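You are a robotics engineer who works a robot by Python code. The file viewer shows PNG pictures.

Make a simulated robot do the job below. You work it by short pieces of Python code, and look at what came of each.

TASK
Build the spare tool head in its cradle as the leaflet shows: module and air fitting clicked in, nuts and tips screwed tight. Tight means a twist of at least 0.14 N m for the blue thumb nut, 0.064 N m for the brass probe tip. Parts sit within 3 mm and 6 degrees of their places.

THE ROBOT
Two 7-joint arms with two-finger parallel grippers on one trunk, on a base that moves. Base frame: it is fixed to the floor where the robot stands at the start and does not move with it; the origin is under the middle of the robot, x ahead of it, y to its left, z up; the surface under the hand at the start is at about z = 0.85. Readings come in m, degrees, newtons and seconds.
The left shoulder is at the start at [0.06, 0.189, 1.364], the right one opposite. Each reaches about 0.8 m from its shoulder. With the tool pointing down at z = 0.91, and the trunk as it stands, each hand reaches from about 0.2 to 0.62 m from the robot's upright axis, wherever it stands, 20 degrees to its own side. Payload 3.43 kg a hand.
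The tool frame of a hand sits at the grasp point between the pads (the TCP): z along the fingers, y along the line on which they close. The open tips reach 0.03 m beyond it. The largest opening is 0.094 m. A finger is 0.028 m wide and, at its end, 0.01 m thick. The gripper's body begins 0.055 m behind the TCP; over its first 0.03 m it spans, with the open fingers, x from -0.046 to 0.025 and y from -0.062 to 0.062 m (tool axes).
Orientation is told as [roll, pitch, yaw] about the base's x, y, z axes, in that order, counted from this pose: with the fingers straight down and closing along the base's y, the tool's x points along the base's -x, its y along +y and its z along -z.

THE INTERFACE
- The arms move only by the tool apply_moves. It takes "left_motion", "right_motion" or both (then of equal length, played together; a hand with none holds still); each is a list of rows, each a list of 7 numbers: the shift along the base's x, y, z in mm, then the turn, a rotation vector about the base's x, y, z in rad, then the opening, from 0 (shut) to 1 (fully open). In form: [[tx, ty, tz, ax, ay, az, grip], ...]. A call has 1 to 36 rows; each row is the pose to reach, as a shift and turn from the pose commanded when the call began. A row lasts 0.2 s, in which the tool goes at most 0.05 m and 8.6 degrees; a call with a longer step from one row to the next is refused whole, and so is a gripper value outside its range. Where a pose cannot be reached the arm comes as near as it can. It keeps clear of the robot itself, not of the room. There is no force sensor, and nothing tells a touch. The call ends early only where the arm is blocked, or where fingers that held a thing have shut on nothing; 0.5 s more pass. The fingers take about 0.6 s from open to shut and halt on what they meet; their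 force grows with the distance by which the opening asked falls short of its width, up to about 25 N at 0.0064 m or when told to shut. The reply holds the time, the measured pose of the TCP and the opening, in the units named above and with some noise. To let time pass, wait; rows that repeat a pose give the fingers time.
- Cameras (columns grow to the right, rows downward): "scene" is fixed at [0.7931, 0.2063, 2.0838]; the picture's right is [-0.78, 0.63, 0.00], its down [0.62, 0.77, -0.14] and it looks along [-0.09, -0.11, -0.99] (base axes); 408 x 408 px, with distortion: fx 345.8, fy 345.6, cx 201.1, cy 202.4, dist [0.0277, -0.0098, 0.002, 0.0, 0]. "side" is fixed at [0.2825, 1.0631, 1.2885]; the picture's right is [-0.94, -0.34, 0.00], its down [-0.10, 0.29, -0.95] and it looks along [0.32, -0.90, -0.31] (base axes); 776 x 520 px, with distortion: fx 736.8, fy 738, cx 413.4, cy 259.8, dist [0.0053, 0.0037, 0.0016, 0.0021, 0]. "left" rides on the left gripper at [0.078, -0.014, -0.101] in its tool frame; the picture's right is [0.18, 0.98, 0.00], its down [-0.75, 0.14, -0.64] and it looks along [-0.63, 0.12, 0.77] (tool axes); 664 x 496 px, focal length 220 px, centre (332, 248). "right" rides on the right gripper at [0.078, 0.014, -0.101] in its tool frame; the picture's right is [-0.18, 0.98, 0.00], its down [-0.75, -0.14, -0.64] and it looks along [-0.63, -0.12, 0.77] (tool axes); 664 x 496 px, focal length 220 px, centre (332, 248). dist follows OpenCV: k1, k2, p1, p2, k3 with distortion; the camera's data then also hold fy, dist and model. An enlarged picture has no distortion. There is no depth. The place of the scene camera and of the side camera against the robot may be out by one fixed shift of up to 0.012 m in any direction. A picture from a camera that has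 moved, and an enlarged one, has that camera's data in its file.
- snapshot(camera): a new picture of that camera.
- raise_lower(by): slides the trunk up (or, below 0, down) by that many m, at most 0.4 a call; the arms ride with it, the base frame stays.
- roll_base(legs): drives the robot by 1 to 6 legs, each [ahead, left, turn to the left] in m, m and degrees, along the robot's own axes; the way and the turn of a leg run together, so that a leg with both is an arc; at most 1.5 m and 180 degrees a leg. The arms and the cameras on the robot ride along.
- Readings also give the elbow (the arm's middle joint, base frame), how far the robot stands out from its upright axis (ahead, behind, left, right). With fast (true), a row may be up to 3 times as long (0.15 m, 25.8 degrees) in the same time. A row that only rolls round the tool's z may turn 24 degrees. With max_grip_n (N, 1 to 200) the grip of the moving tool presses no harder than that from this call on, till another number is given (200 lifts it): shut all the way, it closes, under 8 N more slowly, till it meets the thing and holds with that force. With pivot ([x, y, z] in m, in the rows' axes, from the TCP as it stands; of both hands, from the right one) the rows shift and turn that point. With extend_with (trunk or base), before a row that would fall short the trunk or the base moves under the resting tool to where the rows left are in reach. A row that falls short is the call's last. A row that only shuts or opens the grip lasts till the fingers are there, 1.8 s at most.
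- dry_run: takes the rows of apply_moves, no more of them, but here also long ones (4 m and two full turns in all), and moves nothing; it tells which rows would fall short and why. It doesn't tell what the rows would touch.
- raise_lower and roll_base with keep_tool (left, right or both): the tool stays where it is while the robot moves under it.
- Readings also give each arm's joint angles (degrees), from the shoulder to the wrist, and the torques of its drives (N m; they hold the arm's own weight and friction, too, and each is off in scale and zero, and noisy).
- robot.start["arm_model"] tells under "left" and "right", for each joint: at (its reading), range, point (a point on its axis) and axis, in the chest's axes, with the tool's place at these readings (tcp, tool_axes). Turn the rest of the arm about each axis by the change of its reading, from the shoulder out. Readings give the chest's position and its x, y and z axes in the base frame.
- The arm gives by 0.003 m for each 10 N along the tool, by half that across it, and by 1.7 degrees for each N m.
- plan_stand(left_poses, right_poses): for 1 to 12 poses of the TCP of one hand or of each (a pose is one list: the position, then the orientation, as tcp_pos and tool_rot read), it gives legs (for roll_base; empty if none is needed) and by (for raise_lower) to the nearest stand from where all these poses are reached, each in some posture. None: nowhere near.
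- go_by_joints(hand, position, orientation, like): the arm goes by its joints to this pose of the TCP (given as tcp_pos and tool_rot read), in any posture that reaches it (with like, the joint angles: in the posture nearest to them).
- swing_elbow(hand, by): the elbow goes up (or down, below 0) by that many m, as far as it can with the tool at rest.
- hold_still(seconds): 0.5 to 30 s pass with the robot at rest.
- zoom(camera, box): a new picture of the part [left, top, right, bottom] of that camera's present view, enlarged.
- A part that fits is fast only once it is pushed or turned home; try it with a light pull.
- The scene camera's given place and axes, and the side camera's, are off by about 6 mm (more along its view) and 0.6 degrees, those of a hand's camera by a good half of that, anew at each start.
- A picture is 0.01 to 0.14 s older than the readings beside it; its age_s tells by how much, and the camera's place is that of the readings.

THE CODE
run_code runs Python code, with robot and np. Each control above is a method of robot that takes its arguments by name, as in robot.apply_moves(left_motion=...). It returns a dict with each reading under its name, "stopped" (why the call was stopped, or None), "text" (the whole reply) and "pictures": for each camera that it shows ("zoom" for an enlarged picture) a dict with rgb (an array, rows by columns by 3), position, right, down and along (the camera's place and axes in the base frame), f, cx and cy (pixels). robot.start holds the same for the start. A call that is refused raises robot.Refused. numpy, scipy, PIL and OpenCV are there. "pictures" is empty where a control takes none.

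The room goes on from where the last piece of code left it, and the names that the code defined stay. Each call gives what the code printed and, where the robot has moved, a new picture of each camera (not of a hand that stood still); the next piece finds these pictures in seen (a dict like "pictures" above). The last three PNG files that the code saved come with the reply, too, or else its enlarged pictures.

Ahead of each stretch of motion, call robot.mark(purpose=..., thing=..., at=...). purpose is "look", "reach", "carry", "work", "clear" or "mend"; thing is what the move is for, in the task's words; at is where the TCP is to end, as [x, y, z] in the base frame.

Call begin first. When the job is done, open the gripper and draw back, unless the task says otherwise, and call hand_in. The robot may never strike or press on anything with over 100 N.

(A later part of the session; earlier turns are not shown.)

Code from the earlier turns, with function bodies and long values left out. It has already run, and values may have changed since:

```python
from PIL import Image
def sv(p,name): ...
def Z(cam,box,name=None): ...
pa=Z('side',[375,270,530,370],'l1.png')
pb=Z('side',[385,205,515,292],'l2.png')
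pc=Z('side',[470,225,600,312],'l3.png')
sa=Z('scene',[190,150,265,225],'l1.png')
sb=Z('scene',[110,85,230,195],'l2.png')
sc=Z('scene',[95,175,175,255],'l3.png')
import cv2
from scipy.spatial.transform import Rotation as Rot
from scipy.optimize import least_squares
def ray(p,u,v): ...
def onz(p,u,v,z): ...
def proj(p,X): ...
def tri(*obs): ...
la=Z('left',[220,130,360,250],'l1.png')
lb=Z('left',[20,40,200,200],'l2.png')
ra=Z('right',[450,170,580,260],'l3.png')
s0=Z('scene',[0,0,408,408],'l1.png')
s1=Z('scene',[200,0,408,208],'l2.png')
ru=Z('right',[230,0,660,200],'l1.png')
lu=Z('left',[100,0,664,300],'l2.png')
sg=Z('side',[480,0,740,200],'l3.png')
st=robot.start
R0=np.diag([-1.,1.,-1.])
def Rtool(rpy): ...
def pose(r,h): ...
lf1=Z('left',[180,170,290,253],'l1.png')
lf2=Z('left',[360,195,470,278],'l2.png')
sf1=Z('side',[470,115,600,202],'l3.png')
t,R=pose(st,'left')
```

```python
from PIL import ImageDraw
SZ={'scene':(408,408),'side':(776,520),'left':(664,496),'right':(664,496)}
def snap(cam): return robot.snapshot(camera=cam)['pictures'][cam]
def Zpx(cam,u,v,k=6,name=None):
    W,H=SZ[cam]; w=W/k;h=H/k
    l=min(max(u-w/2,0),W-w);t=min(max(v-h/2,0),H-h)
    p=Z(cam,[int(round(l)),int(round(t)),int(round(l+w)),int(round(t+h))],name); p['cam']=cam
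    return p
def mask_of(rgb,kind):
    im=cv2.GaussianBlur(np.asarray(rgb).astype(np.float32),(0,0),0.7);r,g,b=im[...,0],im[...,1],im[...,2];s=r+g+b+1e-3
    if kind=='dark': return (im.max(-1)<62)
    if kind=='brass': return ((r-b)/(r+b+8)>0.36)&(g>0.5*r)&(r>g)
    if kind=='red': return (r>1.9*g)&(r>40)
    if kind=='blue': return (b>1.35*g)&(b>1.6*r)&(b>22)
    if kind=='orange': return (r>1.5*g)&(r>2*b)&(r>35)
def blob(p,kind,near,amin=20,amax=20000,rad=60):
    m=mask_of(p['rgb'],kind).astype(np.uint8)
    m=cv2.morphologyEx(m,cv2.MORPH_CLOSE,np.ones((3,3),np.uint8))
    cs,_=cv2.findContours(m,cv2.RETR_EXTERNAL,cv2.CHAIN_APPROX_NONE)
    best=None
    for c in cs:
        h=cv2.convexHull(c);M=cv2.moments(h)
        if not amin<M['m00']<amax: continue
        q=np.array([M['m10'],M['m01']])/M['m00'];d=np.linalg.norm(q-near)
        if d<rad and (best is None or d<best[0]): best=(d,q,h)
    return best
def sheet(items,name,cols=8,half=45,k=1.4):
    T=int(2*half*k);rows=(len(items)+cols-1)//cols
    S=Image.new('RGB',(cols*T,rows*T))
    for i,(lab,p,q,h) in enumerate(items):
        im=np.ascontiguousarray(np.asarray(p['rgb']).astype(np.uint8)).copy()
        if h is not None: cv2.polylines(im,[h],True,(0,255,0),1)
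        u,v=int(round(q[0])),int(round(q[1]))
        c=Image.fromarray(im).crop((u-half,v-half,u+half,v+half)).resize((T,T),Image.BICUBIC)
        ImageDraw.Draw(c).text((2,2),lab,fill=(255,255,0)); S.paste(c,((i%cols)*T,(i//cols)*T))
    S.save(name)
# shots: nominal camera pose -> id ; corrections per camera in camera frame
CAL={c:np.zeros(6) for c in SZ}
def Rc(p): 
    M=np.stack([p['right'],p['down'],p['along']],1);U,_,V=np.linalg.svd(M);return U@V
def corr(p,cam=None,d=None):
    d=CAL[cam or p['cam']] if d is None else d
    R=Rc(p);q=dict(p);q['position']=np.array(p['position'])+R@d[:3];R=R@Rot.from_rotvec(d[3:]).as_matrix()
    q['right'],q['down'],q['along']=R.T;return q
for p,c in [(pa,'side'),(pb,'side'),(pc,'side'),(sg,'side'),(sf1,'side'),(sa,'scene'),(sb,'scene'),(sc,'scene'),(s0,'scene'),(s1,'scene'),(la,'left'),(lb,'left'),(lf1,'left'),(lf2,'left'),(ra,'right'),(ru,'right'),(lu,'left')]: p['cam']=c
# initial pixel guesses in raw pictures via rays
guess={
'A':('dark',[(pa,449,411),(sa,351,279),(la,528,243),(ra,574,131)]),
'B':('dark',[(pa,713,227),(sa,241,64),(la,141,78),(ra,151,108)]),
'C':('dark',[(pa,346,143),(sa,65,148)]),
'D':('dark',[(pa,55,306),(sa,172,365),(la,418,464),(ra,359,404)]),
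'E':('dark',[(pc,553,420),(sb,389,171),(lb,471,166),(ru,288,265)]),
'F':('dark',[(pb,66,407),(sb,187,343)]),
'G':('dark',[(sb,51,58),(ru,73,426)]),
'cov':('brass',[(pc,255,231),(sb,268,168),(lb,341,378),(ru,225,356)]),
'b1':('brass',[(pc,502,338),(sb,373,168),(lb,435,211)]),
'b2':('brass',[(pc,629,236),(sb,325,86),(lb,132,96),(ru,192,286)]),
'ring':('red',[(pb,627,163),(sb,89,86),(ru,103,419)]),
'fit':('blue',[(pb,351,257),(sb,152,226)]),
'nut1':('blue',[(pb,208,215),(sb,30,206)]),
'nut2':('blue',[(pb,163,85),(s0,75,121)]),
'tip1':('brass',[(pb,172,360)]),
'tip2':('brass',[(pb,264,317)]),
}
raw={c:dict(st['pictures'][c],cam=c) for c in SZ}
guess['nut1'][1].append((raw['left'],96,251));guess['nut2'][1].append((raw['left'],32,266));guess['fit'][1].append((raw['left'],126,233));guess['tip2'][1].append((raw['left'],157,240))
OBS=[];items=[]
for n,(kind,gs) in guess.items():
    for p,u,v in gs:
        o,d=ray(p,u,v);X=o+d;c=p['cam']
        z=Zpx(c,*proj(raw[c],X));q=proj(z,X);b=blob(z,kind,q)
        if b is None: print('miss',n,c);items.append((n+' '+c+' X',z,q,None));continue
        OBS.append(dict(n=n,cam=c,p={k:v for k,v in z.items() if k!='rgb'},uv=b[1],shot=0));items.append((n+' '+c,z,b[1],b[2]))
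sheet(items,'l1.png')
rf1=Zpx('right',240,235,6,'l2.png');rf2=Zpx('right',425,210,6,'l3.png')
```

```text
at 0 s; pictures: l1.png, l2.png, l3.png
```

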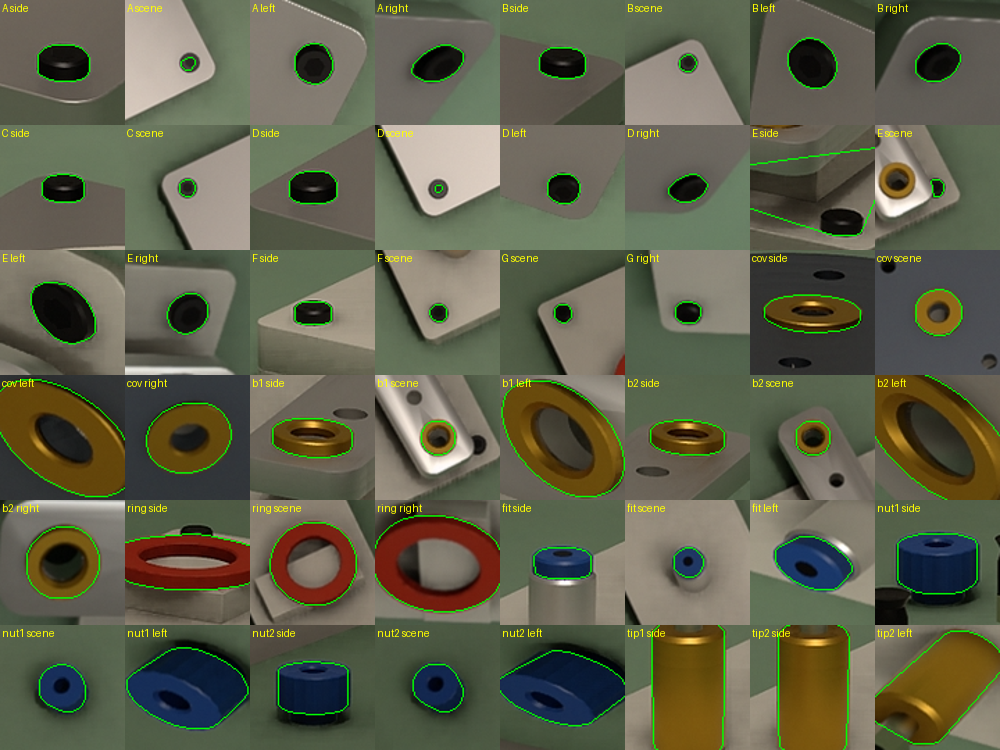

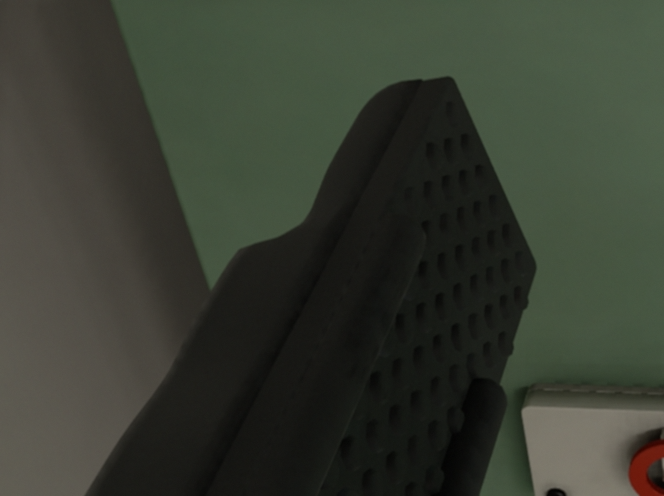

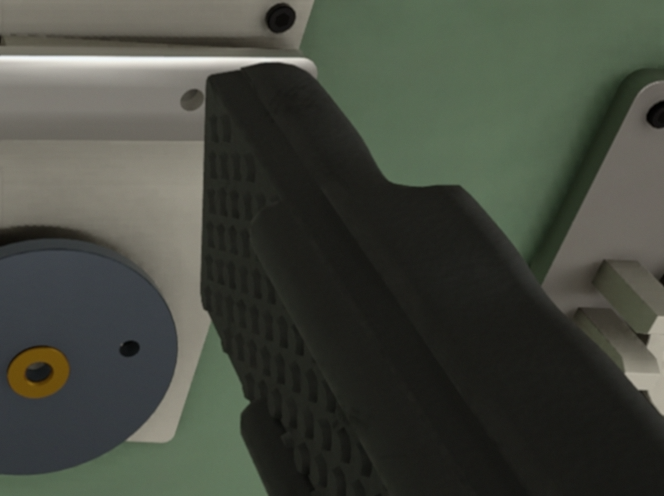

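```python
OBS=[o for o in OBS if not (o['n']=='E' and o['cam'] in('side','scene')) and o['n']!='tip1']
def nomcam(h):
    s=1 if h=='left' else -1;a=np.radians(10.66);t=np.radians(40)
    r=np.array([s*np.sin(a),np.cos(a),0]);al=np.array([-np.sin(t)*np.cos(a),s*np.sin(t)*np.sin(a),np.cos(t)])
    return np.array([0.078,-s*0.014,-0.101]),np.stack([r,np.cross(al,r),al],1)
NOM={h:nomcam(h) for h in('left','right')}
def toolpose(p,h=None):
    c,Rn=NOM[h or p['cam']];R=Rc(p)@Rn.T;return np.array(p['position'])-R@c,R
def lite(p): return {k:v for k,v in p.items() if k!='rgb'}
print(toolpose(raw['left']),toolpose(raw['right']))
# finger corner obs: (picture, hand, toolpose, sx, sy, opening, u, v)
FOB=[]
for p,h,sx,sy,u,v in [(lf1,'left',1,-1,469,75),(lf1,'left',-1,-1,476,301),(lf2,'left',1,1,257,72),(lf2,'left',-1,1,174,263),
                       (rf1,'right',1,-1,452,75),(rf1,'right',-1,-1,537,267),(rf2,'right',1,1,206,75),(rf2,'right',-1,1,200,302),(sf1,'left',1,-1,518,373)]:
    FOB.append((lite(p),h,toolpose(raw[h]),sx,sy,0.094,np.array([u,v])))
CAMS=['scene','side','left','right']
LM={}
FG=np.array([0.014,0.0005,0.03])
def bundle(verbose=True,shot_sig=(0.0003,0.0005)):
    global FG,SHOT
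    names=sorted({o['n'] for o in OBS if sum(q['n']==o['n'] for q in OBS)>1});ob=[o for o in OBS if o['n'] in names]
    for n in names:
        if n not in LM: LM[n]=tri(*[(corr(o['p']),*o['uv']) for o in ob if o['n']==n])[0]
    shots=sorted({(o['cam'],o['shot']) for o in ob if o['cam'] in('left','right')})
    x0=np.concatenate([CAL[c] for c in CAMS]+[FG]+[LM[n] for n in names]+[np.zeros(6*len(shots))])
    def un(x):
        return {c:x[6*i:6*i+6] for i,c in enumerate(CAMS)},x[24:27],{n:x[27+3*i:30+3*i] for i,n in enumerate(names)},{s:x[27+3*len(names)+6*i:][:6] for i,s in enumerate(shots)}
    for o in ob: o['R']=Rc(o['p'])
    def res(x):
        C,F,L,S=un(x);r=[];cache={}
        for o in ob:
            key=(o['cam'],o['shot'])
            if key not in cache:
                d=C[o['cam']]+S.get(key,0);cache[key]=(d[:3],Rot.from_rotvec(d[3:]).as_matrix())
            t,Rd=cache[key];p=o['p'];Y=((L[o['n']]-p['position'])@o['R']-t)@Rd
            r.append((np.array([p['cx'],p['cy']])+p['f']*Y[:2]/Y[2]-o['uv'])/o.get('sig',0.7))
        for p,h,(t,R),sx,sy,op,uv in FOB:
            r.append((proj(corr(p,d=C[p['cam']]),t+R@np.array([sx*F[0],sy*(op/2+F[1]),F[2]]))-uv)/(1.5 if p['cam']==h else 2.5))
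        for c in CAMS: r.append(C[c]/(np.array([.008]*3+[.008]*3) if c in('scene','side') else np.array([.0025]*3+[.004]*3)))
        r.append((F-np.array([0.014,0.0005,0.03]))/np.array([.0005,.0005,.0003]))
        for s in shots: r.append(S[s]/np.array([shot_sig[0]]*3+[shot_sig[1]]*3))
        for grp in (['A','B','C','D'],['F','G'],['b1','b2'],['nut1','nut2']):
            g=[n for n in grp if n in L]
            r.append(np.array([(L[n][2]-L[g[0]][2])/0.0001 for n in g[1:]]))
        return np.concatenate(r)
    s=least_squares(res,x0,x_scale=1e-3,loss='soft_l1',f_scale=2)
    C,FG,L,SHOT=un(s.x);CAL.update(C);LM.update(L)
    if verbose:
        sd=np.sqrt(np.diag(np.linalg.inv(s.jac.T@s.jac)));Cs,Fs,Ls,_=un(sd)
        for c in CAMS: print(c,(C[c][:3]*1000).round(2),np.degrees(C[c][3:]).round(3),'+-',(Cs[c][:3]*1000).round(2),np.degrees(Cs[c][3:]).round(3))
        print('FG',FG)
        for n in names: print(n,L[n],(Ls[n]*1000).round(2))
        r=res(s.x);e=np.linalg.norm(r[:2*len(ob)].reshape(-1,2),axis=1)
        print('rms',np.sqrt((e**2).mean()),[(ob[i]['n'],ob[i]['cam'],ob[i]['shot'],round(e[i],1)) for i in np.argsort(-e)[:6]])
        print('fing',r[2*len(ob):2*len(ob)+2*len(FOB)].round(1))
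bundle()
print([np.linalg.norm(LM[a]-LM[b]) for a,b in ['AB','BC','CD','DA']],np.linalg.norm(LM['b1']-LM['b2']))
```

```text
(array([0.4474, 0.1544, 1.1187]), array([[-1.    , -0.0008, -0.0027],
       [-0.0008,  1.    ,  0.0011],
       [ 0.0027,  0.0011, -1.    ]])) (array([ 0.3482, -0.2234,  1.1389]), array([[-1.    , -0.0006, -0.0009],
       [-0.0006,  1.    ,  0.0007],
       [ 0.0009,  0.0007, -1.    ]]))
scene [ 0.22 -1.2   8.78] [ 0.322 -0.023  0.452] +- [4.09 5.02 2.59] [0.233 0.186 0.079]
side [-1.83  7.9   9.75] [ 0.084 -0.125 -0.057] +- [1.38 1.09 2.36] [0.059 0.073 0.074]
left [ 0.99  0.42 -0.43] [0.079 0.022 0.214] +- [0.23 0.34 0.73] [0.097 0.076 0.059]
right [-1.02  0.71 -0.74] [-0.094  0.357  0.016] +- [0.22 0.35 0.74] [0.095 0.072 0.056]
FG [0.014  0.0008 0.03  ]
A [0.5305 0.1823 0.861 ] [0.61 0.5  0.79]
B [0.4925 0.0273 0.8611] [0.55 0.36 0.79]
C [ 0.6186 -0.0034  0.861 ] [0.76 0.6  0.8 ]
D [0.6565 0.1517 0.8611] [0.82 0.54 0.8 ]
E [ 0.4428 -0.0879  0.856 ] [0.56 0.35 0.8 ]
F [ 0.7295 -0.0757  0.8649] [0.98 0.69 0.91]
G [ 0.646  -0.4169  0.8649] [1.06 0.9  0.91]
b1 [ 0.4591 -0.0965  0.8752] [0.56 0.38 0.81]
b2 [ 0.4391 -0.1991  0.8752] [0.6  0.43 0.81]
cov [ 0.5438 -0.167   0.8748] [0.67 0.44 0.83]
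fit [ 0.6802 -0.1933  0.8823] [0.92 0.63 0.91]
nut1 [ 0.7649 -0.3003  0.858 ] [1.15 0.82 1.08]
nut2 [ 0.8402 -0.4627  0.858 ] [1.39 1.14 1.09]
ring [ 0.6343 -0.3609  0.8733] [0.98 0.79 0.97]
tip2 [ 0.6922 -0.1451  0.8763] [0.95 0.64 0.93]
rms 0.4502912344496282 [('A', 'scene', 0, np.float64(1.5)), ('D', 'scene', 0, np.float64(1.0)), ('b2', 'scene', 0, np.float64(0.7)), ('tip2', 'left', 0, np.float64(0.7)), ('nut1', 'scene', 0, np.float64(0.6)), ('tip2', 'side', 0, np.float64(0.6))]
fing [ 0.   0.1  0.1 -1.9  0.5  0.2 -0.7  1.1 -0.4 -0.2  0.8  1.3 -0.   0.2 -0.2 -1.2 -0.1 -0.3]
[np.float64(0.15965135454895446), np.float64(0.12977306882125583), np.float64(0.15963496987529366), np.float64(0.1297295601109254)] 0.1045977999902109
at 0 s; pictures: none, as the robot has not moved
```

```python
def ZX(cam,X,k=6,name=None,gain=None):
    s=snap(cam);s=dict(s,cam=cam)
    z=Zpx(cam,*proj(corr(s),X),k)
    if name: show(z,name,gain)
    return z
def enh(rgb,gain):
    a=np.asarray(rgb).astype(np.float32)/255
    if gain: a=a**(1/gain)
    return (a*255).clip(0,255).astype(np.uint8)
def show(z,name,gain=None,curves=(),pts=(),up=None):
    up=up or (2 if z['cam']=='scene' else 1.5)
    im=Image.fromarray(enh(z['rgb'],gain));im=im.resize((int(im.width*up),int(im.height*up)),Image.BICUBIC);d=ImageDraw.Draw(im);c=corr(z)
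    for i,cv in enumerate(curves):
        q=(proj(c,cv)+0.5)*up-0.5
        for u,v in q: d.point((u,v),fill=(0,255,0))
    for X in pts:
        u,v=(proj(c,X)+0.5)*up-0.5;d.line((u-5,v,u+5,v),fill=(255,0,255));d.line((u,v-5,u,v+5),fill=(255,0,255))
    im.save(name);z['up']=up
def U(z,u,v):  # pixel in shown picture -> (corrected camera,u,v)
    return corr(z),(u+0.5)/z['up']-0.5,(v+0.5)/z['up']-0.5
def circ(c,r,n=90,R=None):
    a=np.linspace(0,2*np.pi,n,endpoint=False);P=np.stack([r*np.cos(a),r*np.sin(a),0*a],1)
    return np.asarray(c)+(P if R is None else P@R.T)
def seg(a,b,n=30): return np.linspace(np.asarray(a,float),np.asarray(b,float),n)
bs=ZX('side',[0.885,-0.115,0.9],6,'l1.png',1.8)
bt=ZX('scene',[0.885,-0.115,0.88],6,'l2.png',1.8)
mt=ZX('scene',[0.885,0.078,0.88],6,'l3.png',1.5)
```

```text
at 0 s; pictures: l1.png, l2.png, l3.png
```

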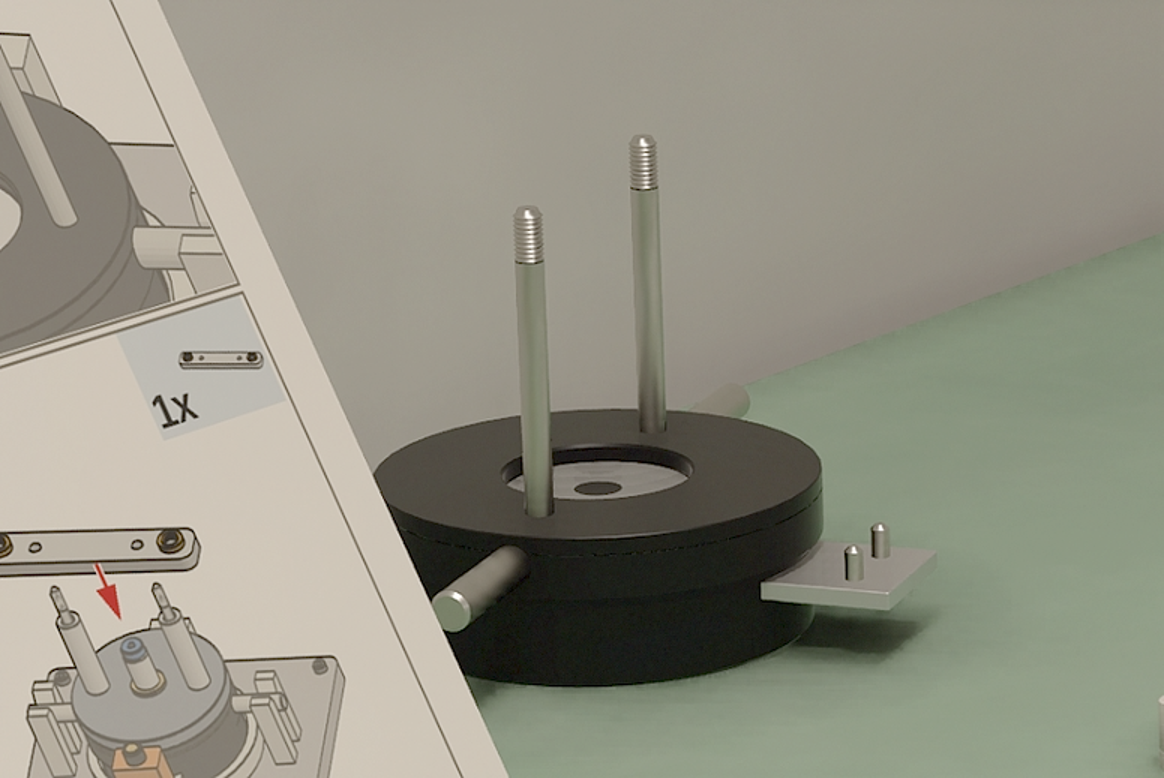

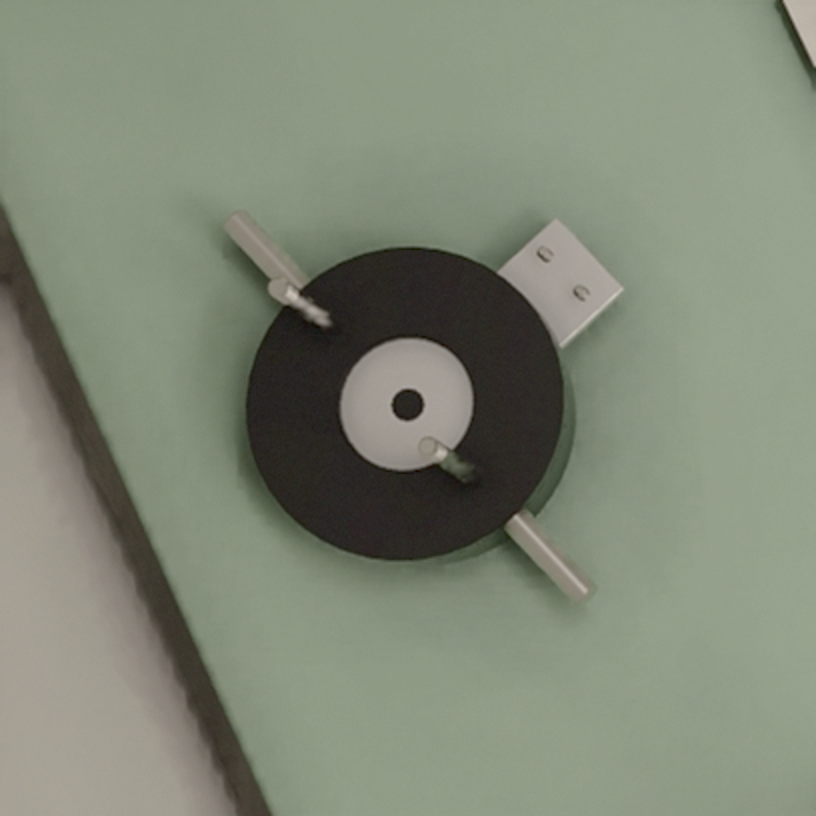

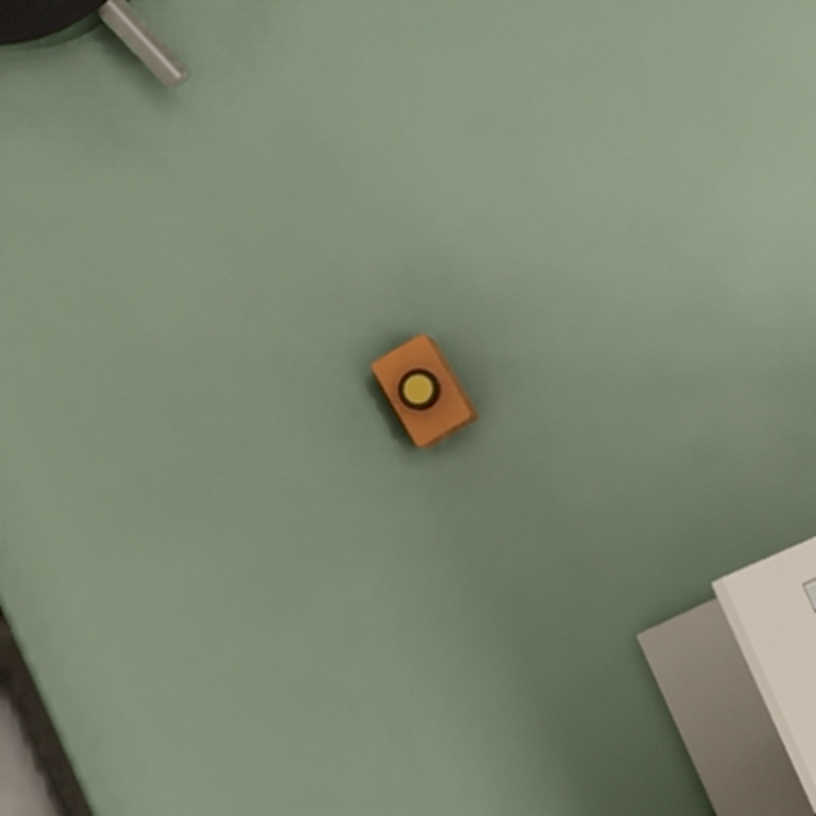

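```python
B={}
for n,a,b in [('s1',(527.5,208),(427,446)),('s2',(642,137),(276,288)),('hole',(597.5,488),(408,405)),('p1',(853.5,546),(579,292)),('p2',(880,524),(543,253)),('c1',(890,594),(623,289)),('c2',(937,551),(556,220)),('t1',(451,612),(586,595)),('t2',(738,402),(233,218))]:
    B[n],e=tri(U(bs,*a),U(bt,*b));print(n,B[n],e)
print(np.linalg.norm(B['s1']-B['s2']),np.linalg.norm(B['p1']-B['p2']),np.linalg.norm(B['t1']-B['t2']),np.linalg.norm(B['c1']-B['c2']))
def yawof(d): return np.degrees(np.arctan2(-d[0],d[1]))
print(yawof(B['s1']-B['s2']),yawof(B['t1']-B['t2']),(B['p1']+B['p2'])/2-B['hole'])
c=B['hole'].copy()
def at(c,z): return np.array([c[0],c[1],z])
show(bs,'l1.png',1.8,[circ(at(c,0.8805),0.048,150),circ(at(c,0.8805),0.02),circ(at(c,0.849),0.045,150),circ(at(B['s1'],0.8805),0.003,20),circ(at(B['s2'],0.8805),0.003,20)])
CR=(LM['A']+LM['B']+LM['C']+LM['D'])/4;print(CR,yawof(LM['A']-LM['B']+LM['D']-LM['C']))
cs=ZX('side',at(CR,0.875),6);ct=ZX('scene',at(CR,0.87),6)
cv=[circ(at(CR,0.8675),0.046,150),circ(at(CR,0.8675),0.052,150)]
show(cs,'l2.png',1.2,cv);show(ct,'l3.png',1.0,cv)
print([onz(*U(mt,u,v),0.876) for u,v in [(372,365),(424,334),(473,416),(420,447)]])
```

```text
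s1 [ 0.8809 -0.0862  0.9461] [0.04, 0.04]
s2 [ 0.886  -0.1479  0.9459] [0.21, 0.21]
hole [ 0.8832 -0.1167  0.8786] [0.04, 0.04]
p1 [ 0.8239 -0.1128  0.8734] [0.29, 0.29]
p2 [ 0.825  -0.1288  0.8734] [0.19, 0.19]
c1 [ 0.8135 -0.1072  0.866 ] [0.3, 0.3]
c2 [ 0.8159 -0.1363  0.8662] [0.43, 0.43]
t1 [ 0.8776 -0.0403  0.8756] [0.04, 0.04]
t2 [ 0.8887 -0.1949  0.8751] [0.55, 0.55]
0.06197713348717756 0.015976626053557264 0.1550360864890535 0.02914857832663296
4.6568488721913495 4.102483758689775 [-0.0587 -0.0041 -0.0052]
[0.5745 0.0895 0.861 ] -13.756089255006433
[array([0.8856, 0.0603, 0.876 ]), array([0.8685, 0.0628, 0.876 ]), array([0.8723, 0.0902, 0.876 ]), array([0.8895, 0.0874, 0.876 ])]
at 0 s; pictures: l1.png, l2.png, l3.png
```

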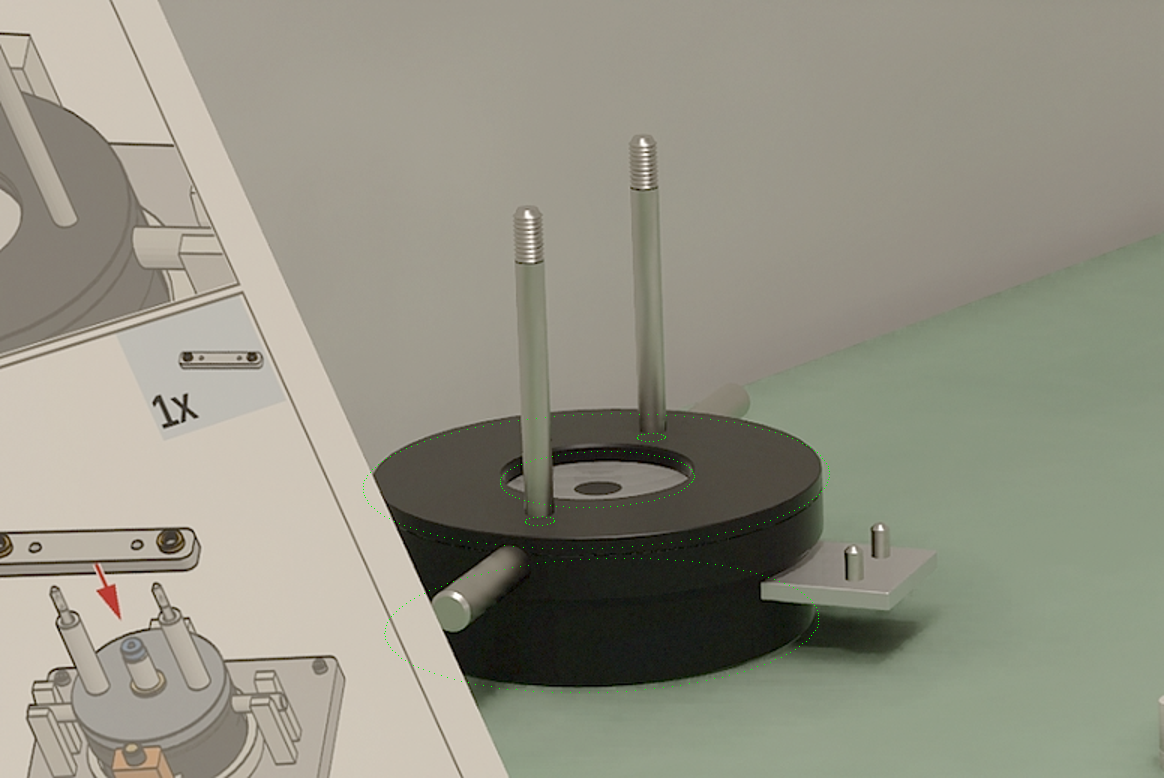

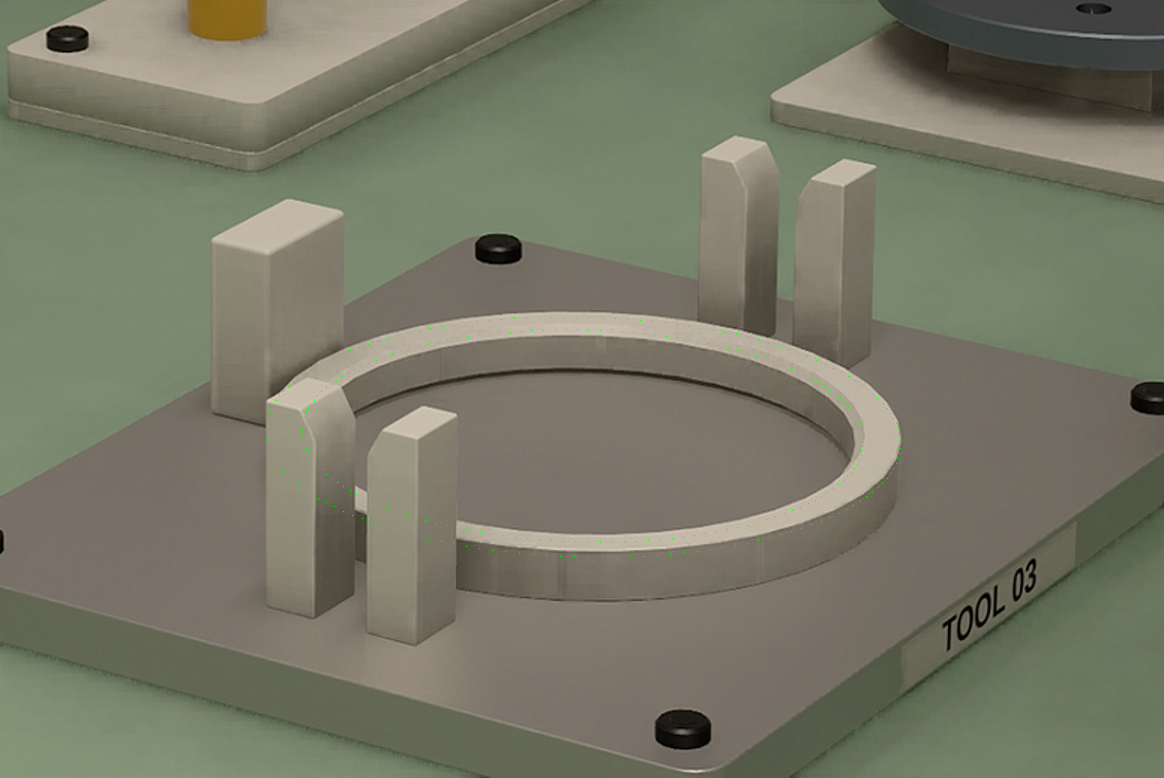

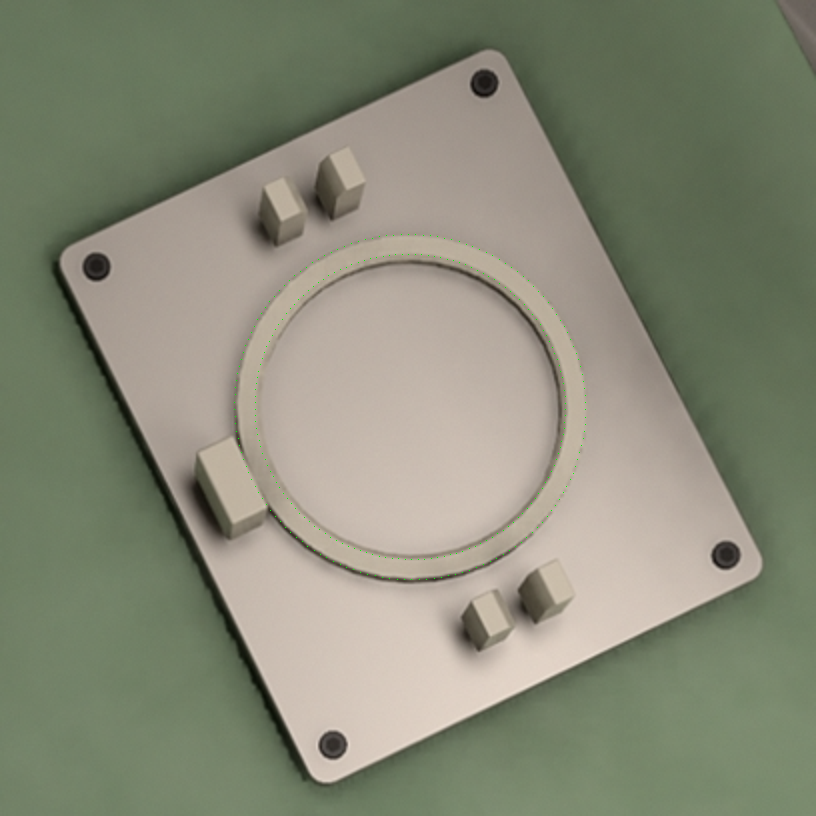

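```python
vs=ZX('side',[0.505,-0.16,0.87],6);vt=ZX('scene',[0.5,-0.16,0.87],6)
cv=[circ(at(LM['cov'],0.874),0.0465,150),circ(at(LM['cov'],0.867),0.0465,150)]
show(vs,'l1.png',1.4,cv);show(vt,'l2.png',1.2,cv)
ts=ZX('side',[0.675,-0.21,0.885],6,'l3.png',1.4)
```

```text
at 0 s; pictures: l1.png, l2.png, l3.png
```

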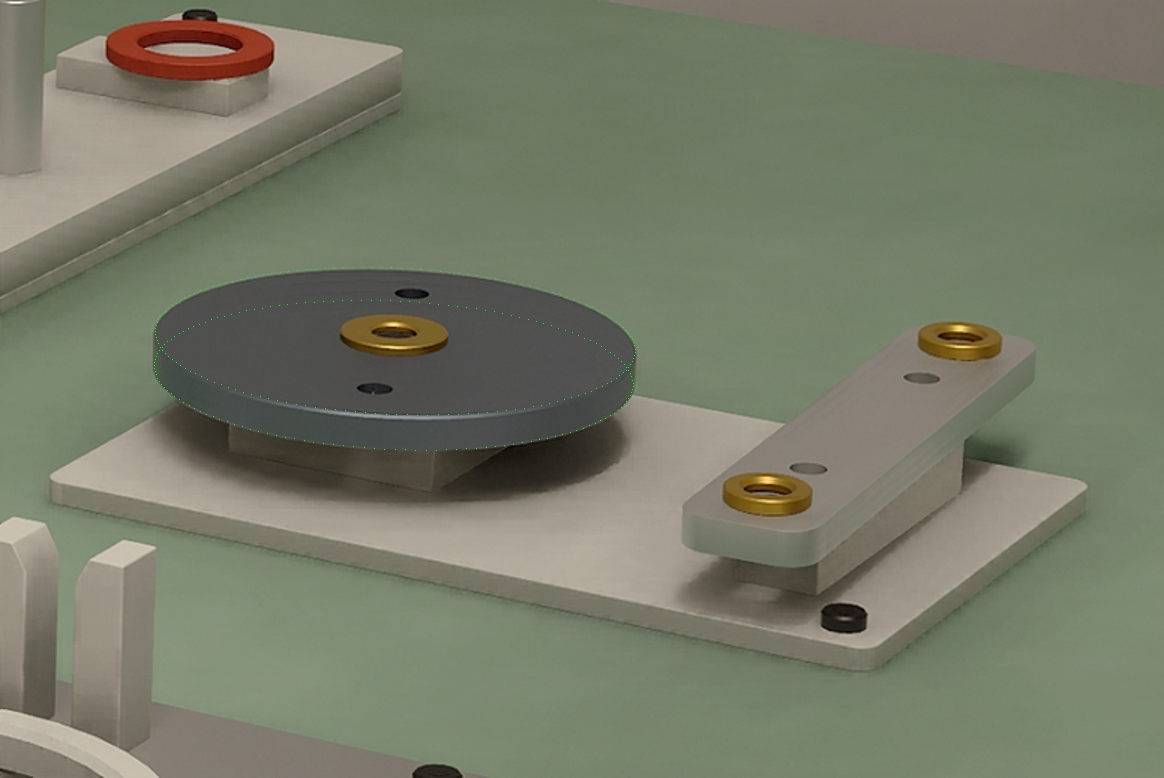

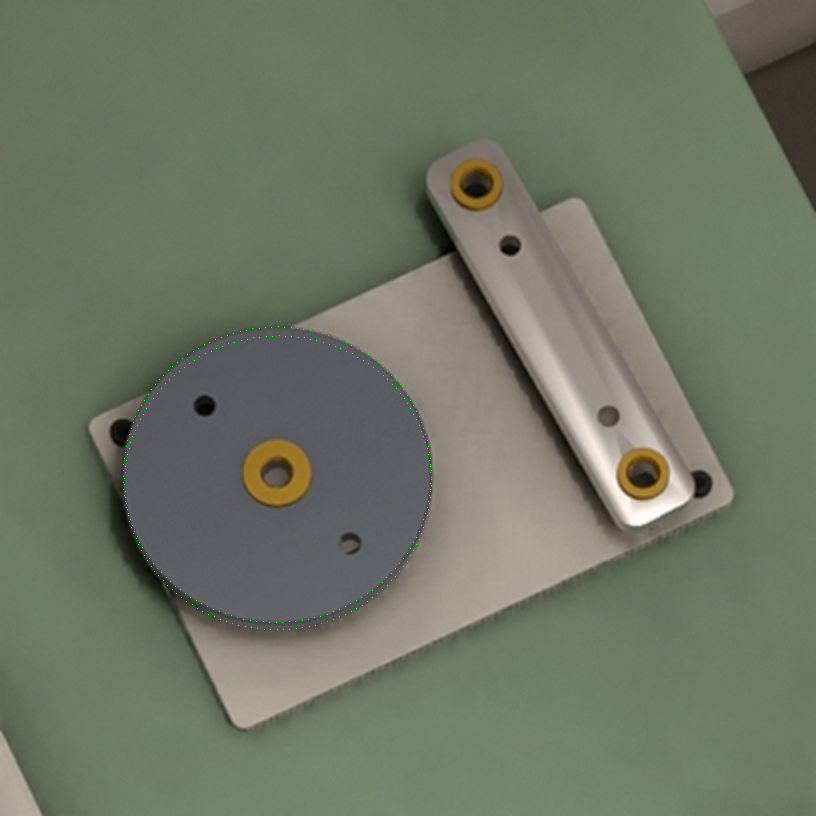

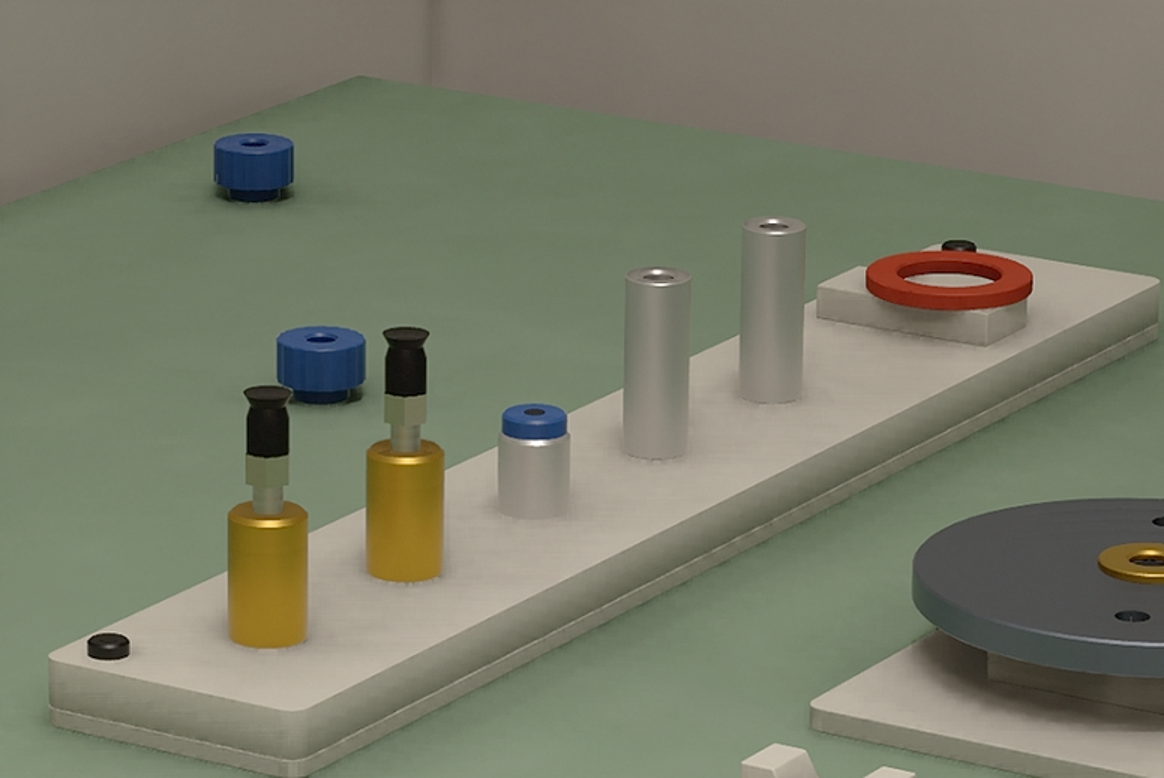

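```python
P={}
for n,a,b in [('ch1',(374.5,388),(349,543)),('ch2',(412,293.5),(204.5,405)),('bh1',(808.5,468),(608,415)),('bh2',(922,378),(510,244.5))]:
    P[n],e=tri(U(vs,*a),U(vt,*b));print(n,P[n],e)
print(yawof(P['ch1']-P['ch2']),yawof(P['bh1']-P['bh2']),yawof(LM['b1']-LM['b2']),np.linalg.norm(P['ch1']-P['ch2']))
for n,a,b in [('tip1',(267.5,392),(190,302)),('tip2',(406,332.5),(169,260)),('fit',(534,411.5),(152,226)),('sp1',(657.5,275),(130,177)),('sp2',(774,225),(110,137))]:
    P[n],e=tri(U(ts,*a),(corr(sb),*b));print(n,P[n],e)
def zat(z,X,u,v):
    o,d=ray(*U(z,u,v));t=((X[:2]-o[:2])@d[:2])/(d[:2]@d[:2]);return round((o+t*d)[2],4)
def wid(z,X,px):
    c=corr(z);return round(px/z['up']/c['f']*((X-c['position'])@c['along']),4)
print('tip',wid(ts,P['tip1'],79),[zat(ts,P['tip1'],268,v) for v in (392,457,485,511,634)],wid(ts,P['tip1'],48))
print('fit',wid(ts,P['fit'],73),[zat(ts,P['fit'],534,v) for v in (411.5,433,507)])
print('sp',wid(ts,P['sp1'],66),[zat(ts,P['sp1'],657,v) for v in (275,450)],wid(ts,P['sp1'],32))
print('nut',wid(ts,LM['nut1'],89),[zat(ts,LM['nut1'],321,v) for v in (338,380,394)],wid(ts,LM['nut1'],54))
print('ring',wid(ts,LM['ring'],167),[zat(ts,LM['ring'],949,v) for v in (272,288)],wid(ts,LM['ring'],105))
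print('bar',[onz(*U(vt,u,v),0.874) for u,v in [(520,355),(590,310),(450,150),(670,515)]])
AM=st['arm_model']
def fk(h,q):
    m=AM[h];R=np.eye(3);t=np.zeros(3);pts=[]
    for a0,qi,pt,ax in zip(m['at'],q,m['point'],m['axis']):
        pt=np.array(pt);ax=np.array(ax)/np.linalg.norm(ax);pts.append(R@pt+t)
        Ri=Rot.from_rotvec(ax*np.radians(qi-a0)).as_matrix();t=R@(pt-Ri@pt)+t;R=R@Ri
    return R@np.array(m['tcp'])+t,R@np.array(m['tool_axes']).T,pts
def Rz(a): return Rot.from_euler('z',a,degrees=True).as_matrix()
def ik(h,pos,yaw,base,cz=1.3637):
    Rb=Rz(base[2]);p=Rb.T@(np.array(pos)-np.array([base[0],base[1],cz]));Rt=Rb.T@Rz(yaw)@R0
    m=AM[h];lo,hi=np.array(m['range']).T
    def f(q):
        t,R,_=fk(h,q);return np.r_[(t-p)*1000,Rot.from_matrix(R@Rt.T).as_rotvec()*1000,(q-np.array(m['at']))*0.002]
    s=least_squares(f,np.array(m['at']),bounds=(lo,hi));return s.x.round(0),round(float(np.linalg.norm(s.fun[:6])),1)
print(robot.plan_stand(left_poses=[[0.879,0.075,0.885,0,0,-8],[0.879,0.075,0.98,0,0,-8]],right_poses=[[0.883,-0.117,0.93,0,0,4],[0.883,-0.117,1.0,0,0,4]])['text'])
print(robot.plan_stand(right_poses=[[0.84,-0.463,0.882,0,0,-20],[0.575,0.09,1.02,0,0,0]])['text'])
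print(robot.plan_stand(left_poses=[[0.879,0.075,0.885,0,0,-8],[0.515,0.103,0.91,0,0,-14],[0.515,0.103,1.0,0,0,-14]],right_poses=[[0.883,-0.117,0.93,0,0,4],[0.883,-0.117,1.0,0,0,4],[0.84,-0.463,0.882,0,0,-20],[0.575,0.09,1.02,0,0,0],[0.45,-0.148,0.895,0,0,79]])['text'])
```

```text
ch1 [ 0.5408 -0.1365  0.8738] [0.01, 0.01]
ch2 [ 0.5471 -0.1979  0.8737] [0.07, 0.07]
bh1 [ 0.455  -0.1177  0.8739] [0.06, 0.06]
bh2 [ 0.4432 -0.1784  0.8738] [0.07, 0.07]
5.7898100929816785 -11.013620125082147 -10.978949027656943 0.06175211266071279
tip1 [ 0.7032 -0.0957  0.9138] [0.4, 0.4]
tip2 [ 0.6918 -0.1437  0.9138] [0.19, 0.19]
fit [ 0.6802 -0.1925  0.8848] [0.21, 0.21]
sp1 [ 0.6677 -0.2419  0.9026] [0.78, 0.78]
sp2 [ 0.6562 -0.2898  0.9024] [0.09, 0.09]
tip 0.0153 [np.float64(0.9137), np.float64(0.9005), np.float64(0.8948), np.float64(0.8895), np.float64(0.8642)] 0.0093
fit 0.0151 [np.float64(0.8848), np.float64(0.8802), np.float64(0.8641)]
sp 0.014 [np.float64(0.9024), np.float64(0.8635)] 0.0068
nut 0.0202 [np.float64(0.8631), np.float64(0.8532), np.float64(0.8498)] 0.0123
ring 0.0381 [np.float64(0.8752), np.float64(0.8714)] 0.024
bar [array([ 0.4633, -0.1493,  0.874 ]), array([ 0.4378, -0.1468,  0.874 ]), array([ 0.4379, -0.2134,  0.874 ]), array([ 0.4607, -0.0817,  0.874 ])]
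legs: [[0.375, 0.0, 0.0]]
by: -0.2
legs: [[0.375, 0.0, 0.0], [0.0, 0.0, 15.0]]
by: -0.2
legs: None
by: None
at 0 s; pictures: scene, side
```

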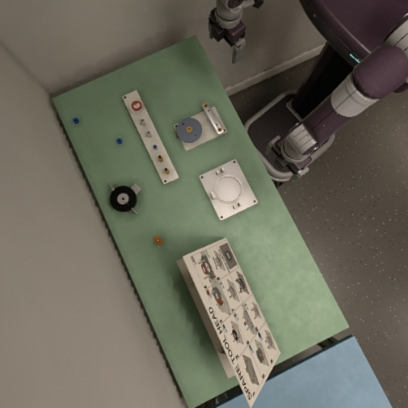

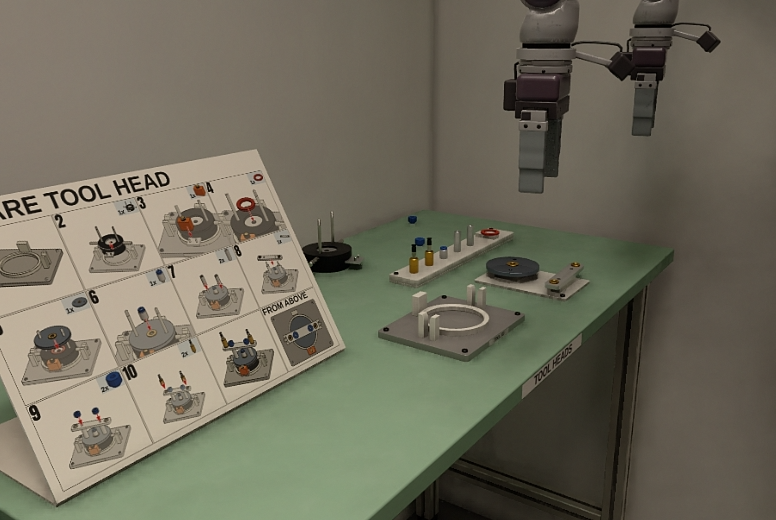

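```python
for h,s in(('left',1),('right',-1)): NOM[h]=(np.array([0.0776,-s*0.0145,-0.101]),NOM[h][1])
FOB=[(p,h,toolpose(raw[h]),sx,sy,op,uv) for p,h,_,sx,sy,op,uv in FOB]
bundle()
print([np.linalg.norm(LM[a]-LM[b]) for a,b in ['AB','BC','CD','DA']],np.linalg.norm(LM['b1']-LM['b2']))
S_,T_=corr(raw['side']),corr(s0)
print('leaflet',tri((S_,257,150),(T_,181,258)),tri((S_,346,349),(T_,226,238)))
print('table',tri((S_,425,210),(T_,52,96)),tri((S_,675,249),(T_,195,36)))
print('wall corner',[tri((S_,u,v),(T_,0,43)) for u,v in [(433,200),(434,150),(434,100),(435,50),(436,0)]])
for base,cz in [((0.33,0.0,0),1.3637),((0.31,0.0,0),1.30),((0.33,-0.03,0),1.30),((0.35,0,0),1.3637)]:
    print(base,cz)
    for h,p,y in [('right',(0.883,-0.117,0.925),4.5),('left',(0.875,0.075,0.885),-8),('right',(0.5745,0.0895,0.98),-14),('left',(0.513,0.104,0.915),-14),('right',(0.84,-0.463,0.882),-20)]:
        print('  ',h,p,ik(h,p,y,base,cz))
for base,cz in [((0.16,0.0,0),1.3637),((0.14,0.0,0),1.30)]:
    print(base,cz)
    for h,p,y in [('right',(0.703,-0.096,0.90),0),('right',(0.634,-0.361,0.90),0),('right',(0.5745,0.0895,0.93),-14),('right',(0.587,0.14,1.0),-14),('left',(0.513,0.104,0.915),-14),('right',(0.449,-0.148,0.893),79),('right',(0.765,-0.3,0.882),-20),('left',(0.544,-0.167,0.897),0)]:
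        print('  ',h,p,ik(h,p,y,base,cz))
w1=ZX('side',[0.87,-0.55,0.87],5,'l1.png',1.5);w2=ZX('scene',[0.87,-0.55,0.87],3,'l2.png',1.5)
```

```text
scene [ 0.22 -0.89  6.7 ] [ 0.317 -0.019  0.439] +- [4.09 5.02 2.58] [0.232 0.186 0.079]
side [-1.76  8.34  7.29] [ 0.083 -0.137 -0.062] +- [1.38 1.1  2.34] [0.059 0.073 0.074]
left [ 1.54  0.24 -0.85] [0.087 0.03  0.205] +- [0.23 0.34 0.73] [0.097 0.076 0.06 ]
right [-1.63  0.55 -1.19] [-0.08   0.377  0.007] +- [0.22 0.35 0.75] [0.095 0.072 0.056]
FG [0.014  0.0008 0.03  ]
A [0.5303 0.1829 0.8605] [0.61 0.5  0.8 ]
B [0.4922 0.0274 0.8605] [0.55 0.36 0.79]
C [ 0.6186 -0.0032  0.8605] [0.76 0.6  0.8 ]
D [0.6566 0.1522 0.8605] [0.81 0.54 0.81]
E [ 0.4425 -0.088   0.8554] [0.56 0.35 0.81]
F [ 0.7297 -0.0757  0.8644] [0.97 0.69 0.91]
G [ 0.6462 -0.4176  0.8644] [1.06 0.9  0.91]
b1 [ 0.4588 -0.0966  0.8747] [0.57 0.38 0.82]
b2 [ 0.4388 -0.1995  0.8747] [0.6  0.43 0.82]
cov [ 0.5438 -0.1673  0.8742] [0.67 0.44 0.83]
fit [ 0.6804 -0.1935  0.8818] [0.92 0.63 0.91]
nut1 [ 0.7653 -0.3008  0.8574] [1.15 0.82 1.08]
nut2 [ 0.8408 -0.4635  0.8574] [1.38 1.13 1.09]
ring [ 0.6344 -0.3615  0.8728] [0.98 0.79 0.97]
tip2 [ 0.6924 -0.1453  0.8757] [0.95 0.64 0.93]
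rms 0.4472652405069584 [('A', 'scene', 0, np.float64(1.4)), ('D', 'scene', 0, np.float64(1.0)), ('tip2', 'left', 0, np.float64(0.7)), ('nut1', 'scene', 0, np.float64(0.6)), ('b2', 'scene', 0, np.float64(0.6)), ('tip2', 'side', 0, np.float64(0.6))]
fing [ 0.1  0.   0.1 -1.9  0.6  0.3 -0.7  1.2 -0.4 -0.3  0.8  1.3 -0.   0.3 -0.3 -1.1 -0.  -0.4]
[np.float64(0.16000222166963526), np.float64(0.13004175773961985), np.float64(0.15997723599921118), np.float64(0.13000118553108594)] 0.10483768987459917
leaflet (array([0.8395, 0.1758, 1.1121]), [2.31, 2.31]) (array([0.69  , 0.2161, 0.852 ]), [0.4, 0.4])
table (array([ 0.854 , -0.6013,  0.8461]), [3.68, 3.68]) (array([ 0.2785, -0.4527,  0.8462]), [4.39, 4.39])
wall corner [(array([ 0.9102, -0.9218,  0.8049]), [33.27, 33.27]), (array([ 0.8829, -0.7885,  0.9657]), [14.81, 14.81]), (array([ 0.8605, -0.6731,  1.1027]), [0.41, 0.41]), (array([ 0.8401, -0.5744,  1.2198]), [12.97, 12.97]), (array([ 0.8223, -0.4884,  1.3212]), [24.51, 24.51])]
(0.33, 0.0, 0) 1.3637
   right (0.883, -0.117, 0.925) (array([-8., 88.,  5., 53.,  0., 35.,  4.]), 0.0)
   left (0.875, 0.075, 0.885) (array([-13.,  97.,   4.,  41.,   0.,  38.,   5.]), 0.0)
   right (0.5745, 0.0895, 0.98) (array([-56.,  60.,  13., 106.,  38.,   0.,  32.]), 0.0)
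   left (0.513, 0.104, 0.915) (array([-34.,  52.,  61.,  98.,  -0., -30.,  20.]), 0.0)
   right (0.84, -0.463, 0.882) (array([ 31., 118., -12.,  20.,  -0.,  55., -11.]), 3.1)
(0.31, 0.0, 0) 1.3
   right (0.883, -0.117, 0.925) (array([-8., 79.,  4., 56.,  0., 41.,  3.]), 0.0)
   left (0.875, 0.075, 0.885) (array([-13.,  86.,   6.,  47.,   0.,  41.,   5.]), 0.0)
   right (0.5745, 0.0895, 0.98) (array([-53.,  42.,  26., 102.,   1.,  10.,  67.]), 0.0)
   left (0.513, 0.104, 0.915) (array([-30.,  37.,  58., 110.,  -0., -25.,  16.]), 0.0)
   right (0.84, -0.463, 0.882) (array([ 30., 100.,  -6.,  34.,  -0.,  52., -10.]), 0.0)
(0.33, -0.03, 0) 1.3
   right (0.883, -0.117, 0.925) (array([-12.,  76.,   7.,  61.,   0.,  37.,   7.]), 0.0)
   left (0.875, 0.075, 0.885) (array([-10.,  79.,  12.,  55.,   0.,  34.,   2.]), 0.0)
   right (0.5745, 0.0895, 0.98) (array([-59.,  43.,  25.,  99.,   0.,  12.,  72.]), 0.0)
   left (0.513, 0.104, 0.915) (array([-24.,  36.,  63., 112.,  -0., -30.,  10.]), 0.0)
   right (0.84, -0.463, 0.882) (array([28., 87.,  3., 51., -0., 39., -8.]), 0.0)
(0.35, 0, 0) 1.3637
   right (0.883, -0.117, 0.925) (array([-9., 83.,  8., 59.,  0., 30.,  4.]), 0.0)
   left (0.875, 0.075, 0.885) (array([-14.,  91.,   9.,  49.,   0.,  32.,   6.]), 0.0)
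   right (0.5745, 0.0895, 0.98) (array([-59.,  53.,  26., 101.,  40.,   0.,  33.]), 0.0)
   left (0.513, 0.104, 0.915) (array([-39.,  52.,  63.,  99.,  -0., -33.,  25.]), 0.0)
   right (0.84, -0.463, 0.882) (array([ 32., 104.,  -3.,  37.,  -0.,  42., -12.]), 0.0)
(0.16, 0.0, 0) 1.3637
   right (0.703, -0.096, 0.9) (array([-11.,  92.,   4.,  50.,   0.,  34.,  11.]), 0.0)
   right (0.634, -0.361, 0.9) (array([ 23.,  82.,  12.,  63.,  -0.,  23., -22.]), 0.0)
   right (0.5745, 0.0895, 0.93) (array([-38.,  76.,  13.,  68.,   0.,  23.,  52.]), 0.0)
   right (0.587, 0.14, 1.0) (array([-42.,  71.,   9.,  65.,   0.,  34.,  56.]), 0.0)
   left (0.513, 0.104, 0.915) (array([-16.,  59.,  38.,  86.,  -0.,  -3.,   2.]), 0.0)
   right (0.449, -0.148, 0.893) (array([-10.,  63.,  41.,  95.,  -0., -18., -69.]), 0.0)
   right (0.765, -0.3, 0.882) (array([ 12., 116., -12.,  21.,  -0.,  55.,   8.]), 29.0)
   left (0.544, -0.167, 0.897) (array([-48.,  88.,  10.,  50.,   0.,  32.,  47.]), 0.0)
(0.14, 0.0, 0) 1.3
   right (0.703, -0.096, 0.9) (array([-10.,  83.,   4.,  54.,   0.,  39.,  10.]), 0.0)
   right (0.634, -0.361, 0.9) (array([ 22.,  73.,  12.,  68.,  -0.,  28., -22.]), 0.0)
   right (0.5745, 0.0895, 0.93) (array([-36.,  67.,  13.,  72.,   0.,  28.,  50.]), 0.0)
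   right (0.587, 0.14, 1.0) (array([-40.,  64.,   7.,  67.,   0.,  41.,  54.]), 0.0)
   left (0.513, 0.104, 0.915) (array([-15.,  48.,  36.,  93.,   0.,   3.,   1.]), 0.0)
   right (0.449, -0.148, 0.893) (array([ -9.,  50.,  40., 103.,  -0., -13., -70.]), 0.0)
   right (0.765, -0.3, 0.882) (array([ 11., 105., -12.,  32.,  -0.,  55.,   9.]), 25.4)
   left (0.544, -0.167, 0.897) (array([-46.,  77.,  12.,  56.,   0.,  35.,  46.]), 0.0)
at 0 s; pictures: l1.png, l2.png
```

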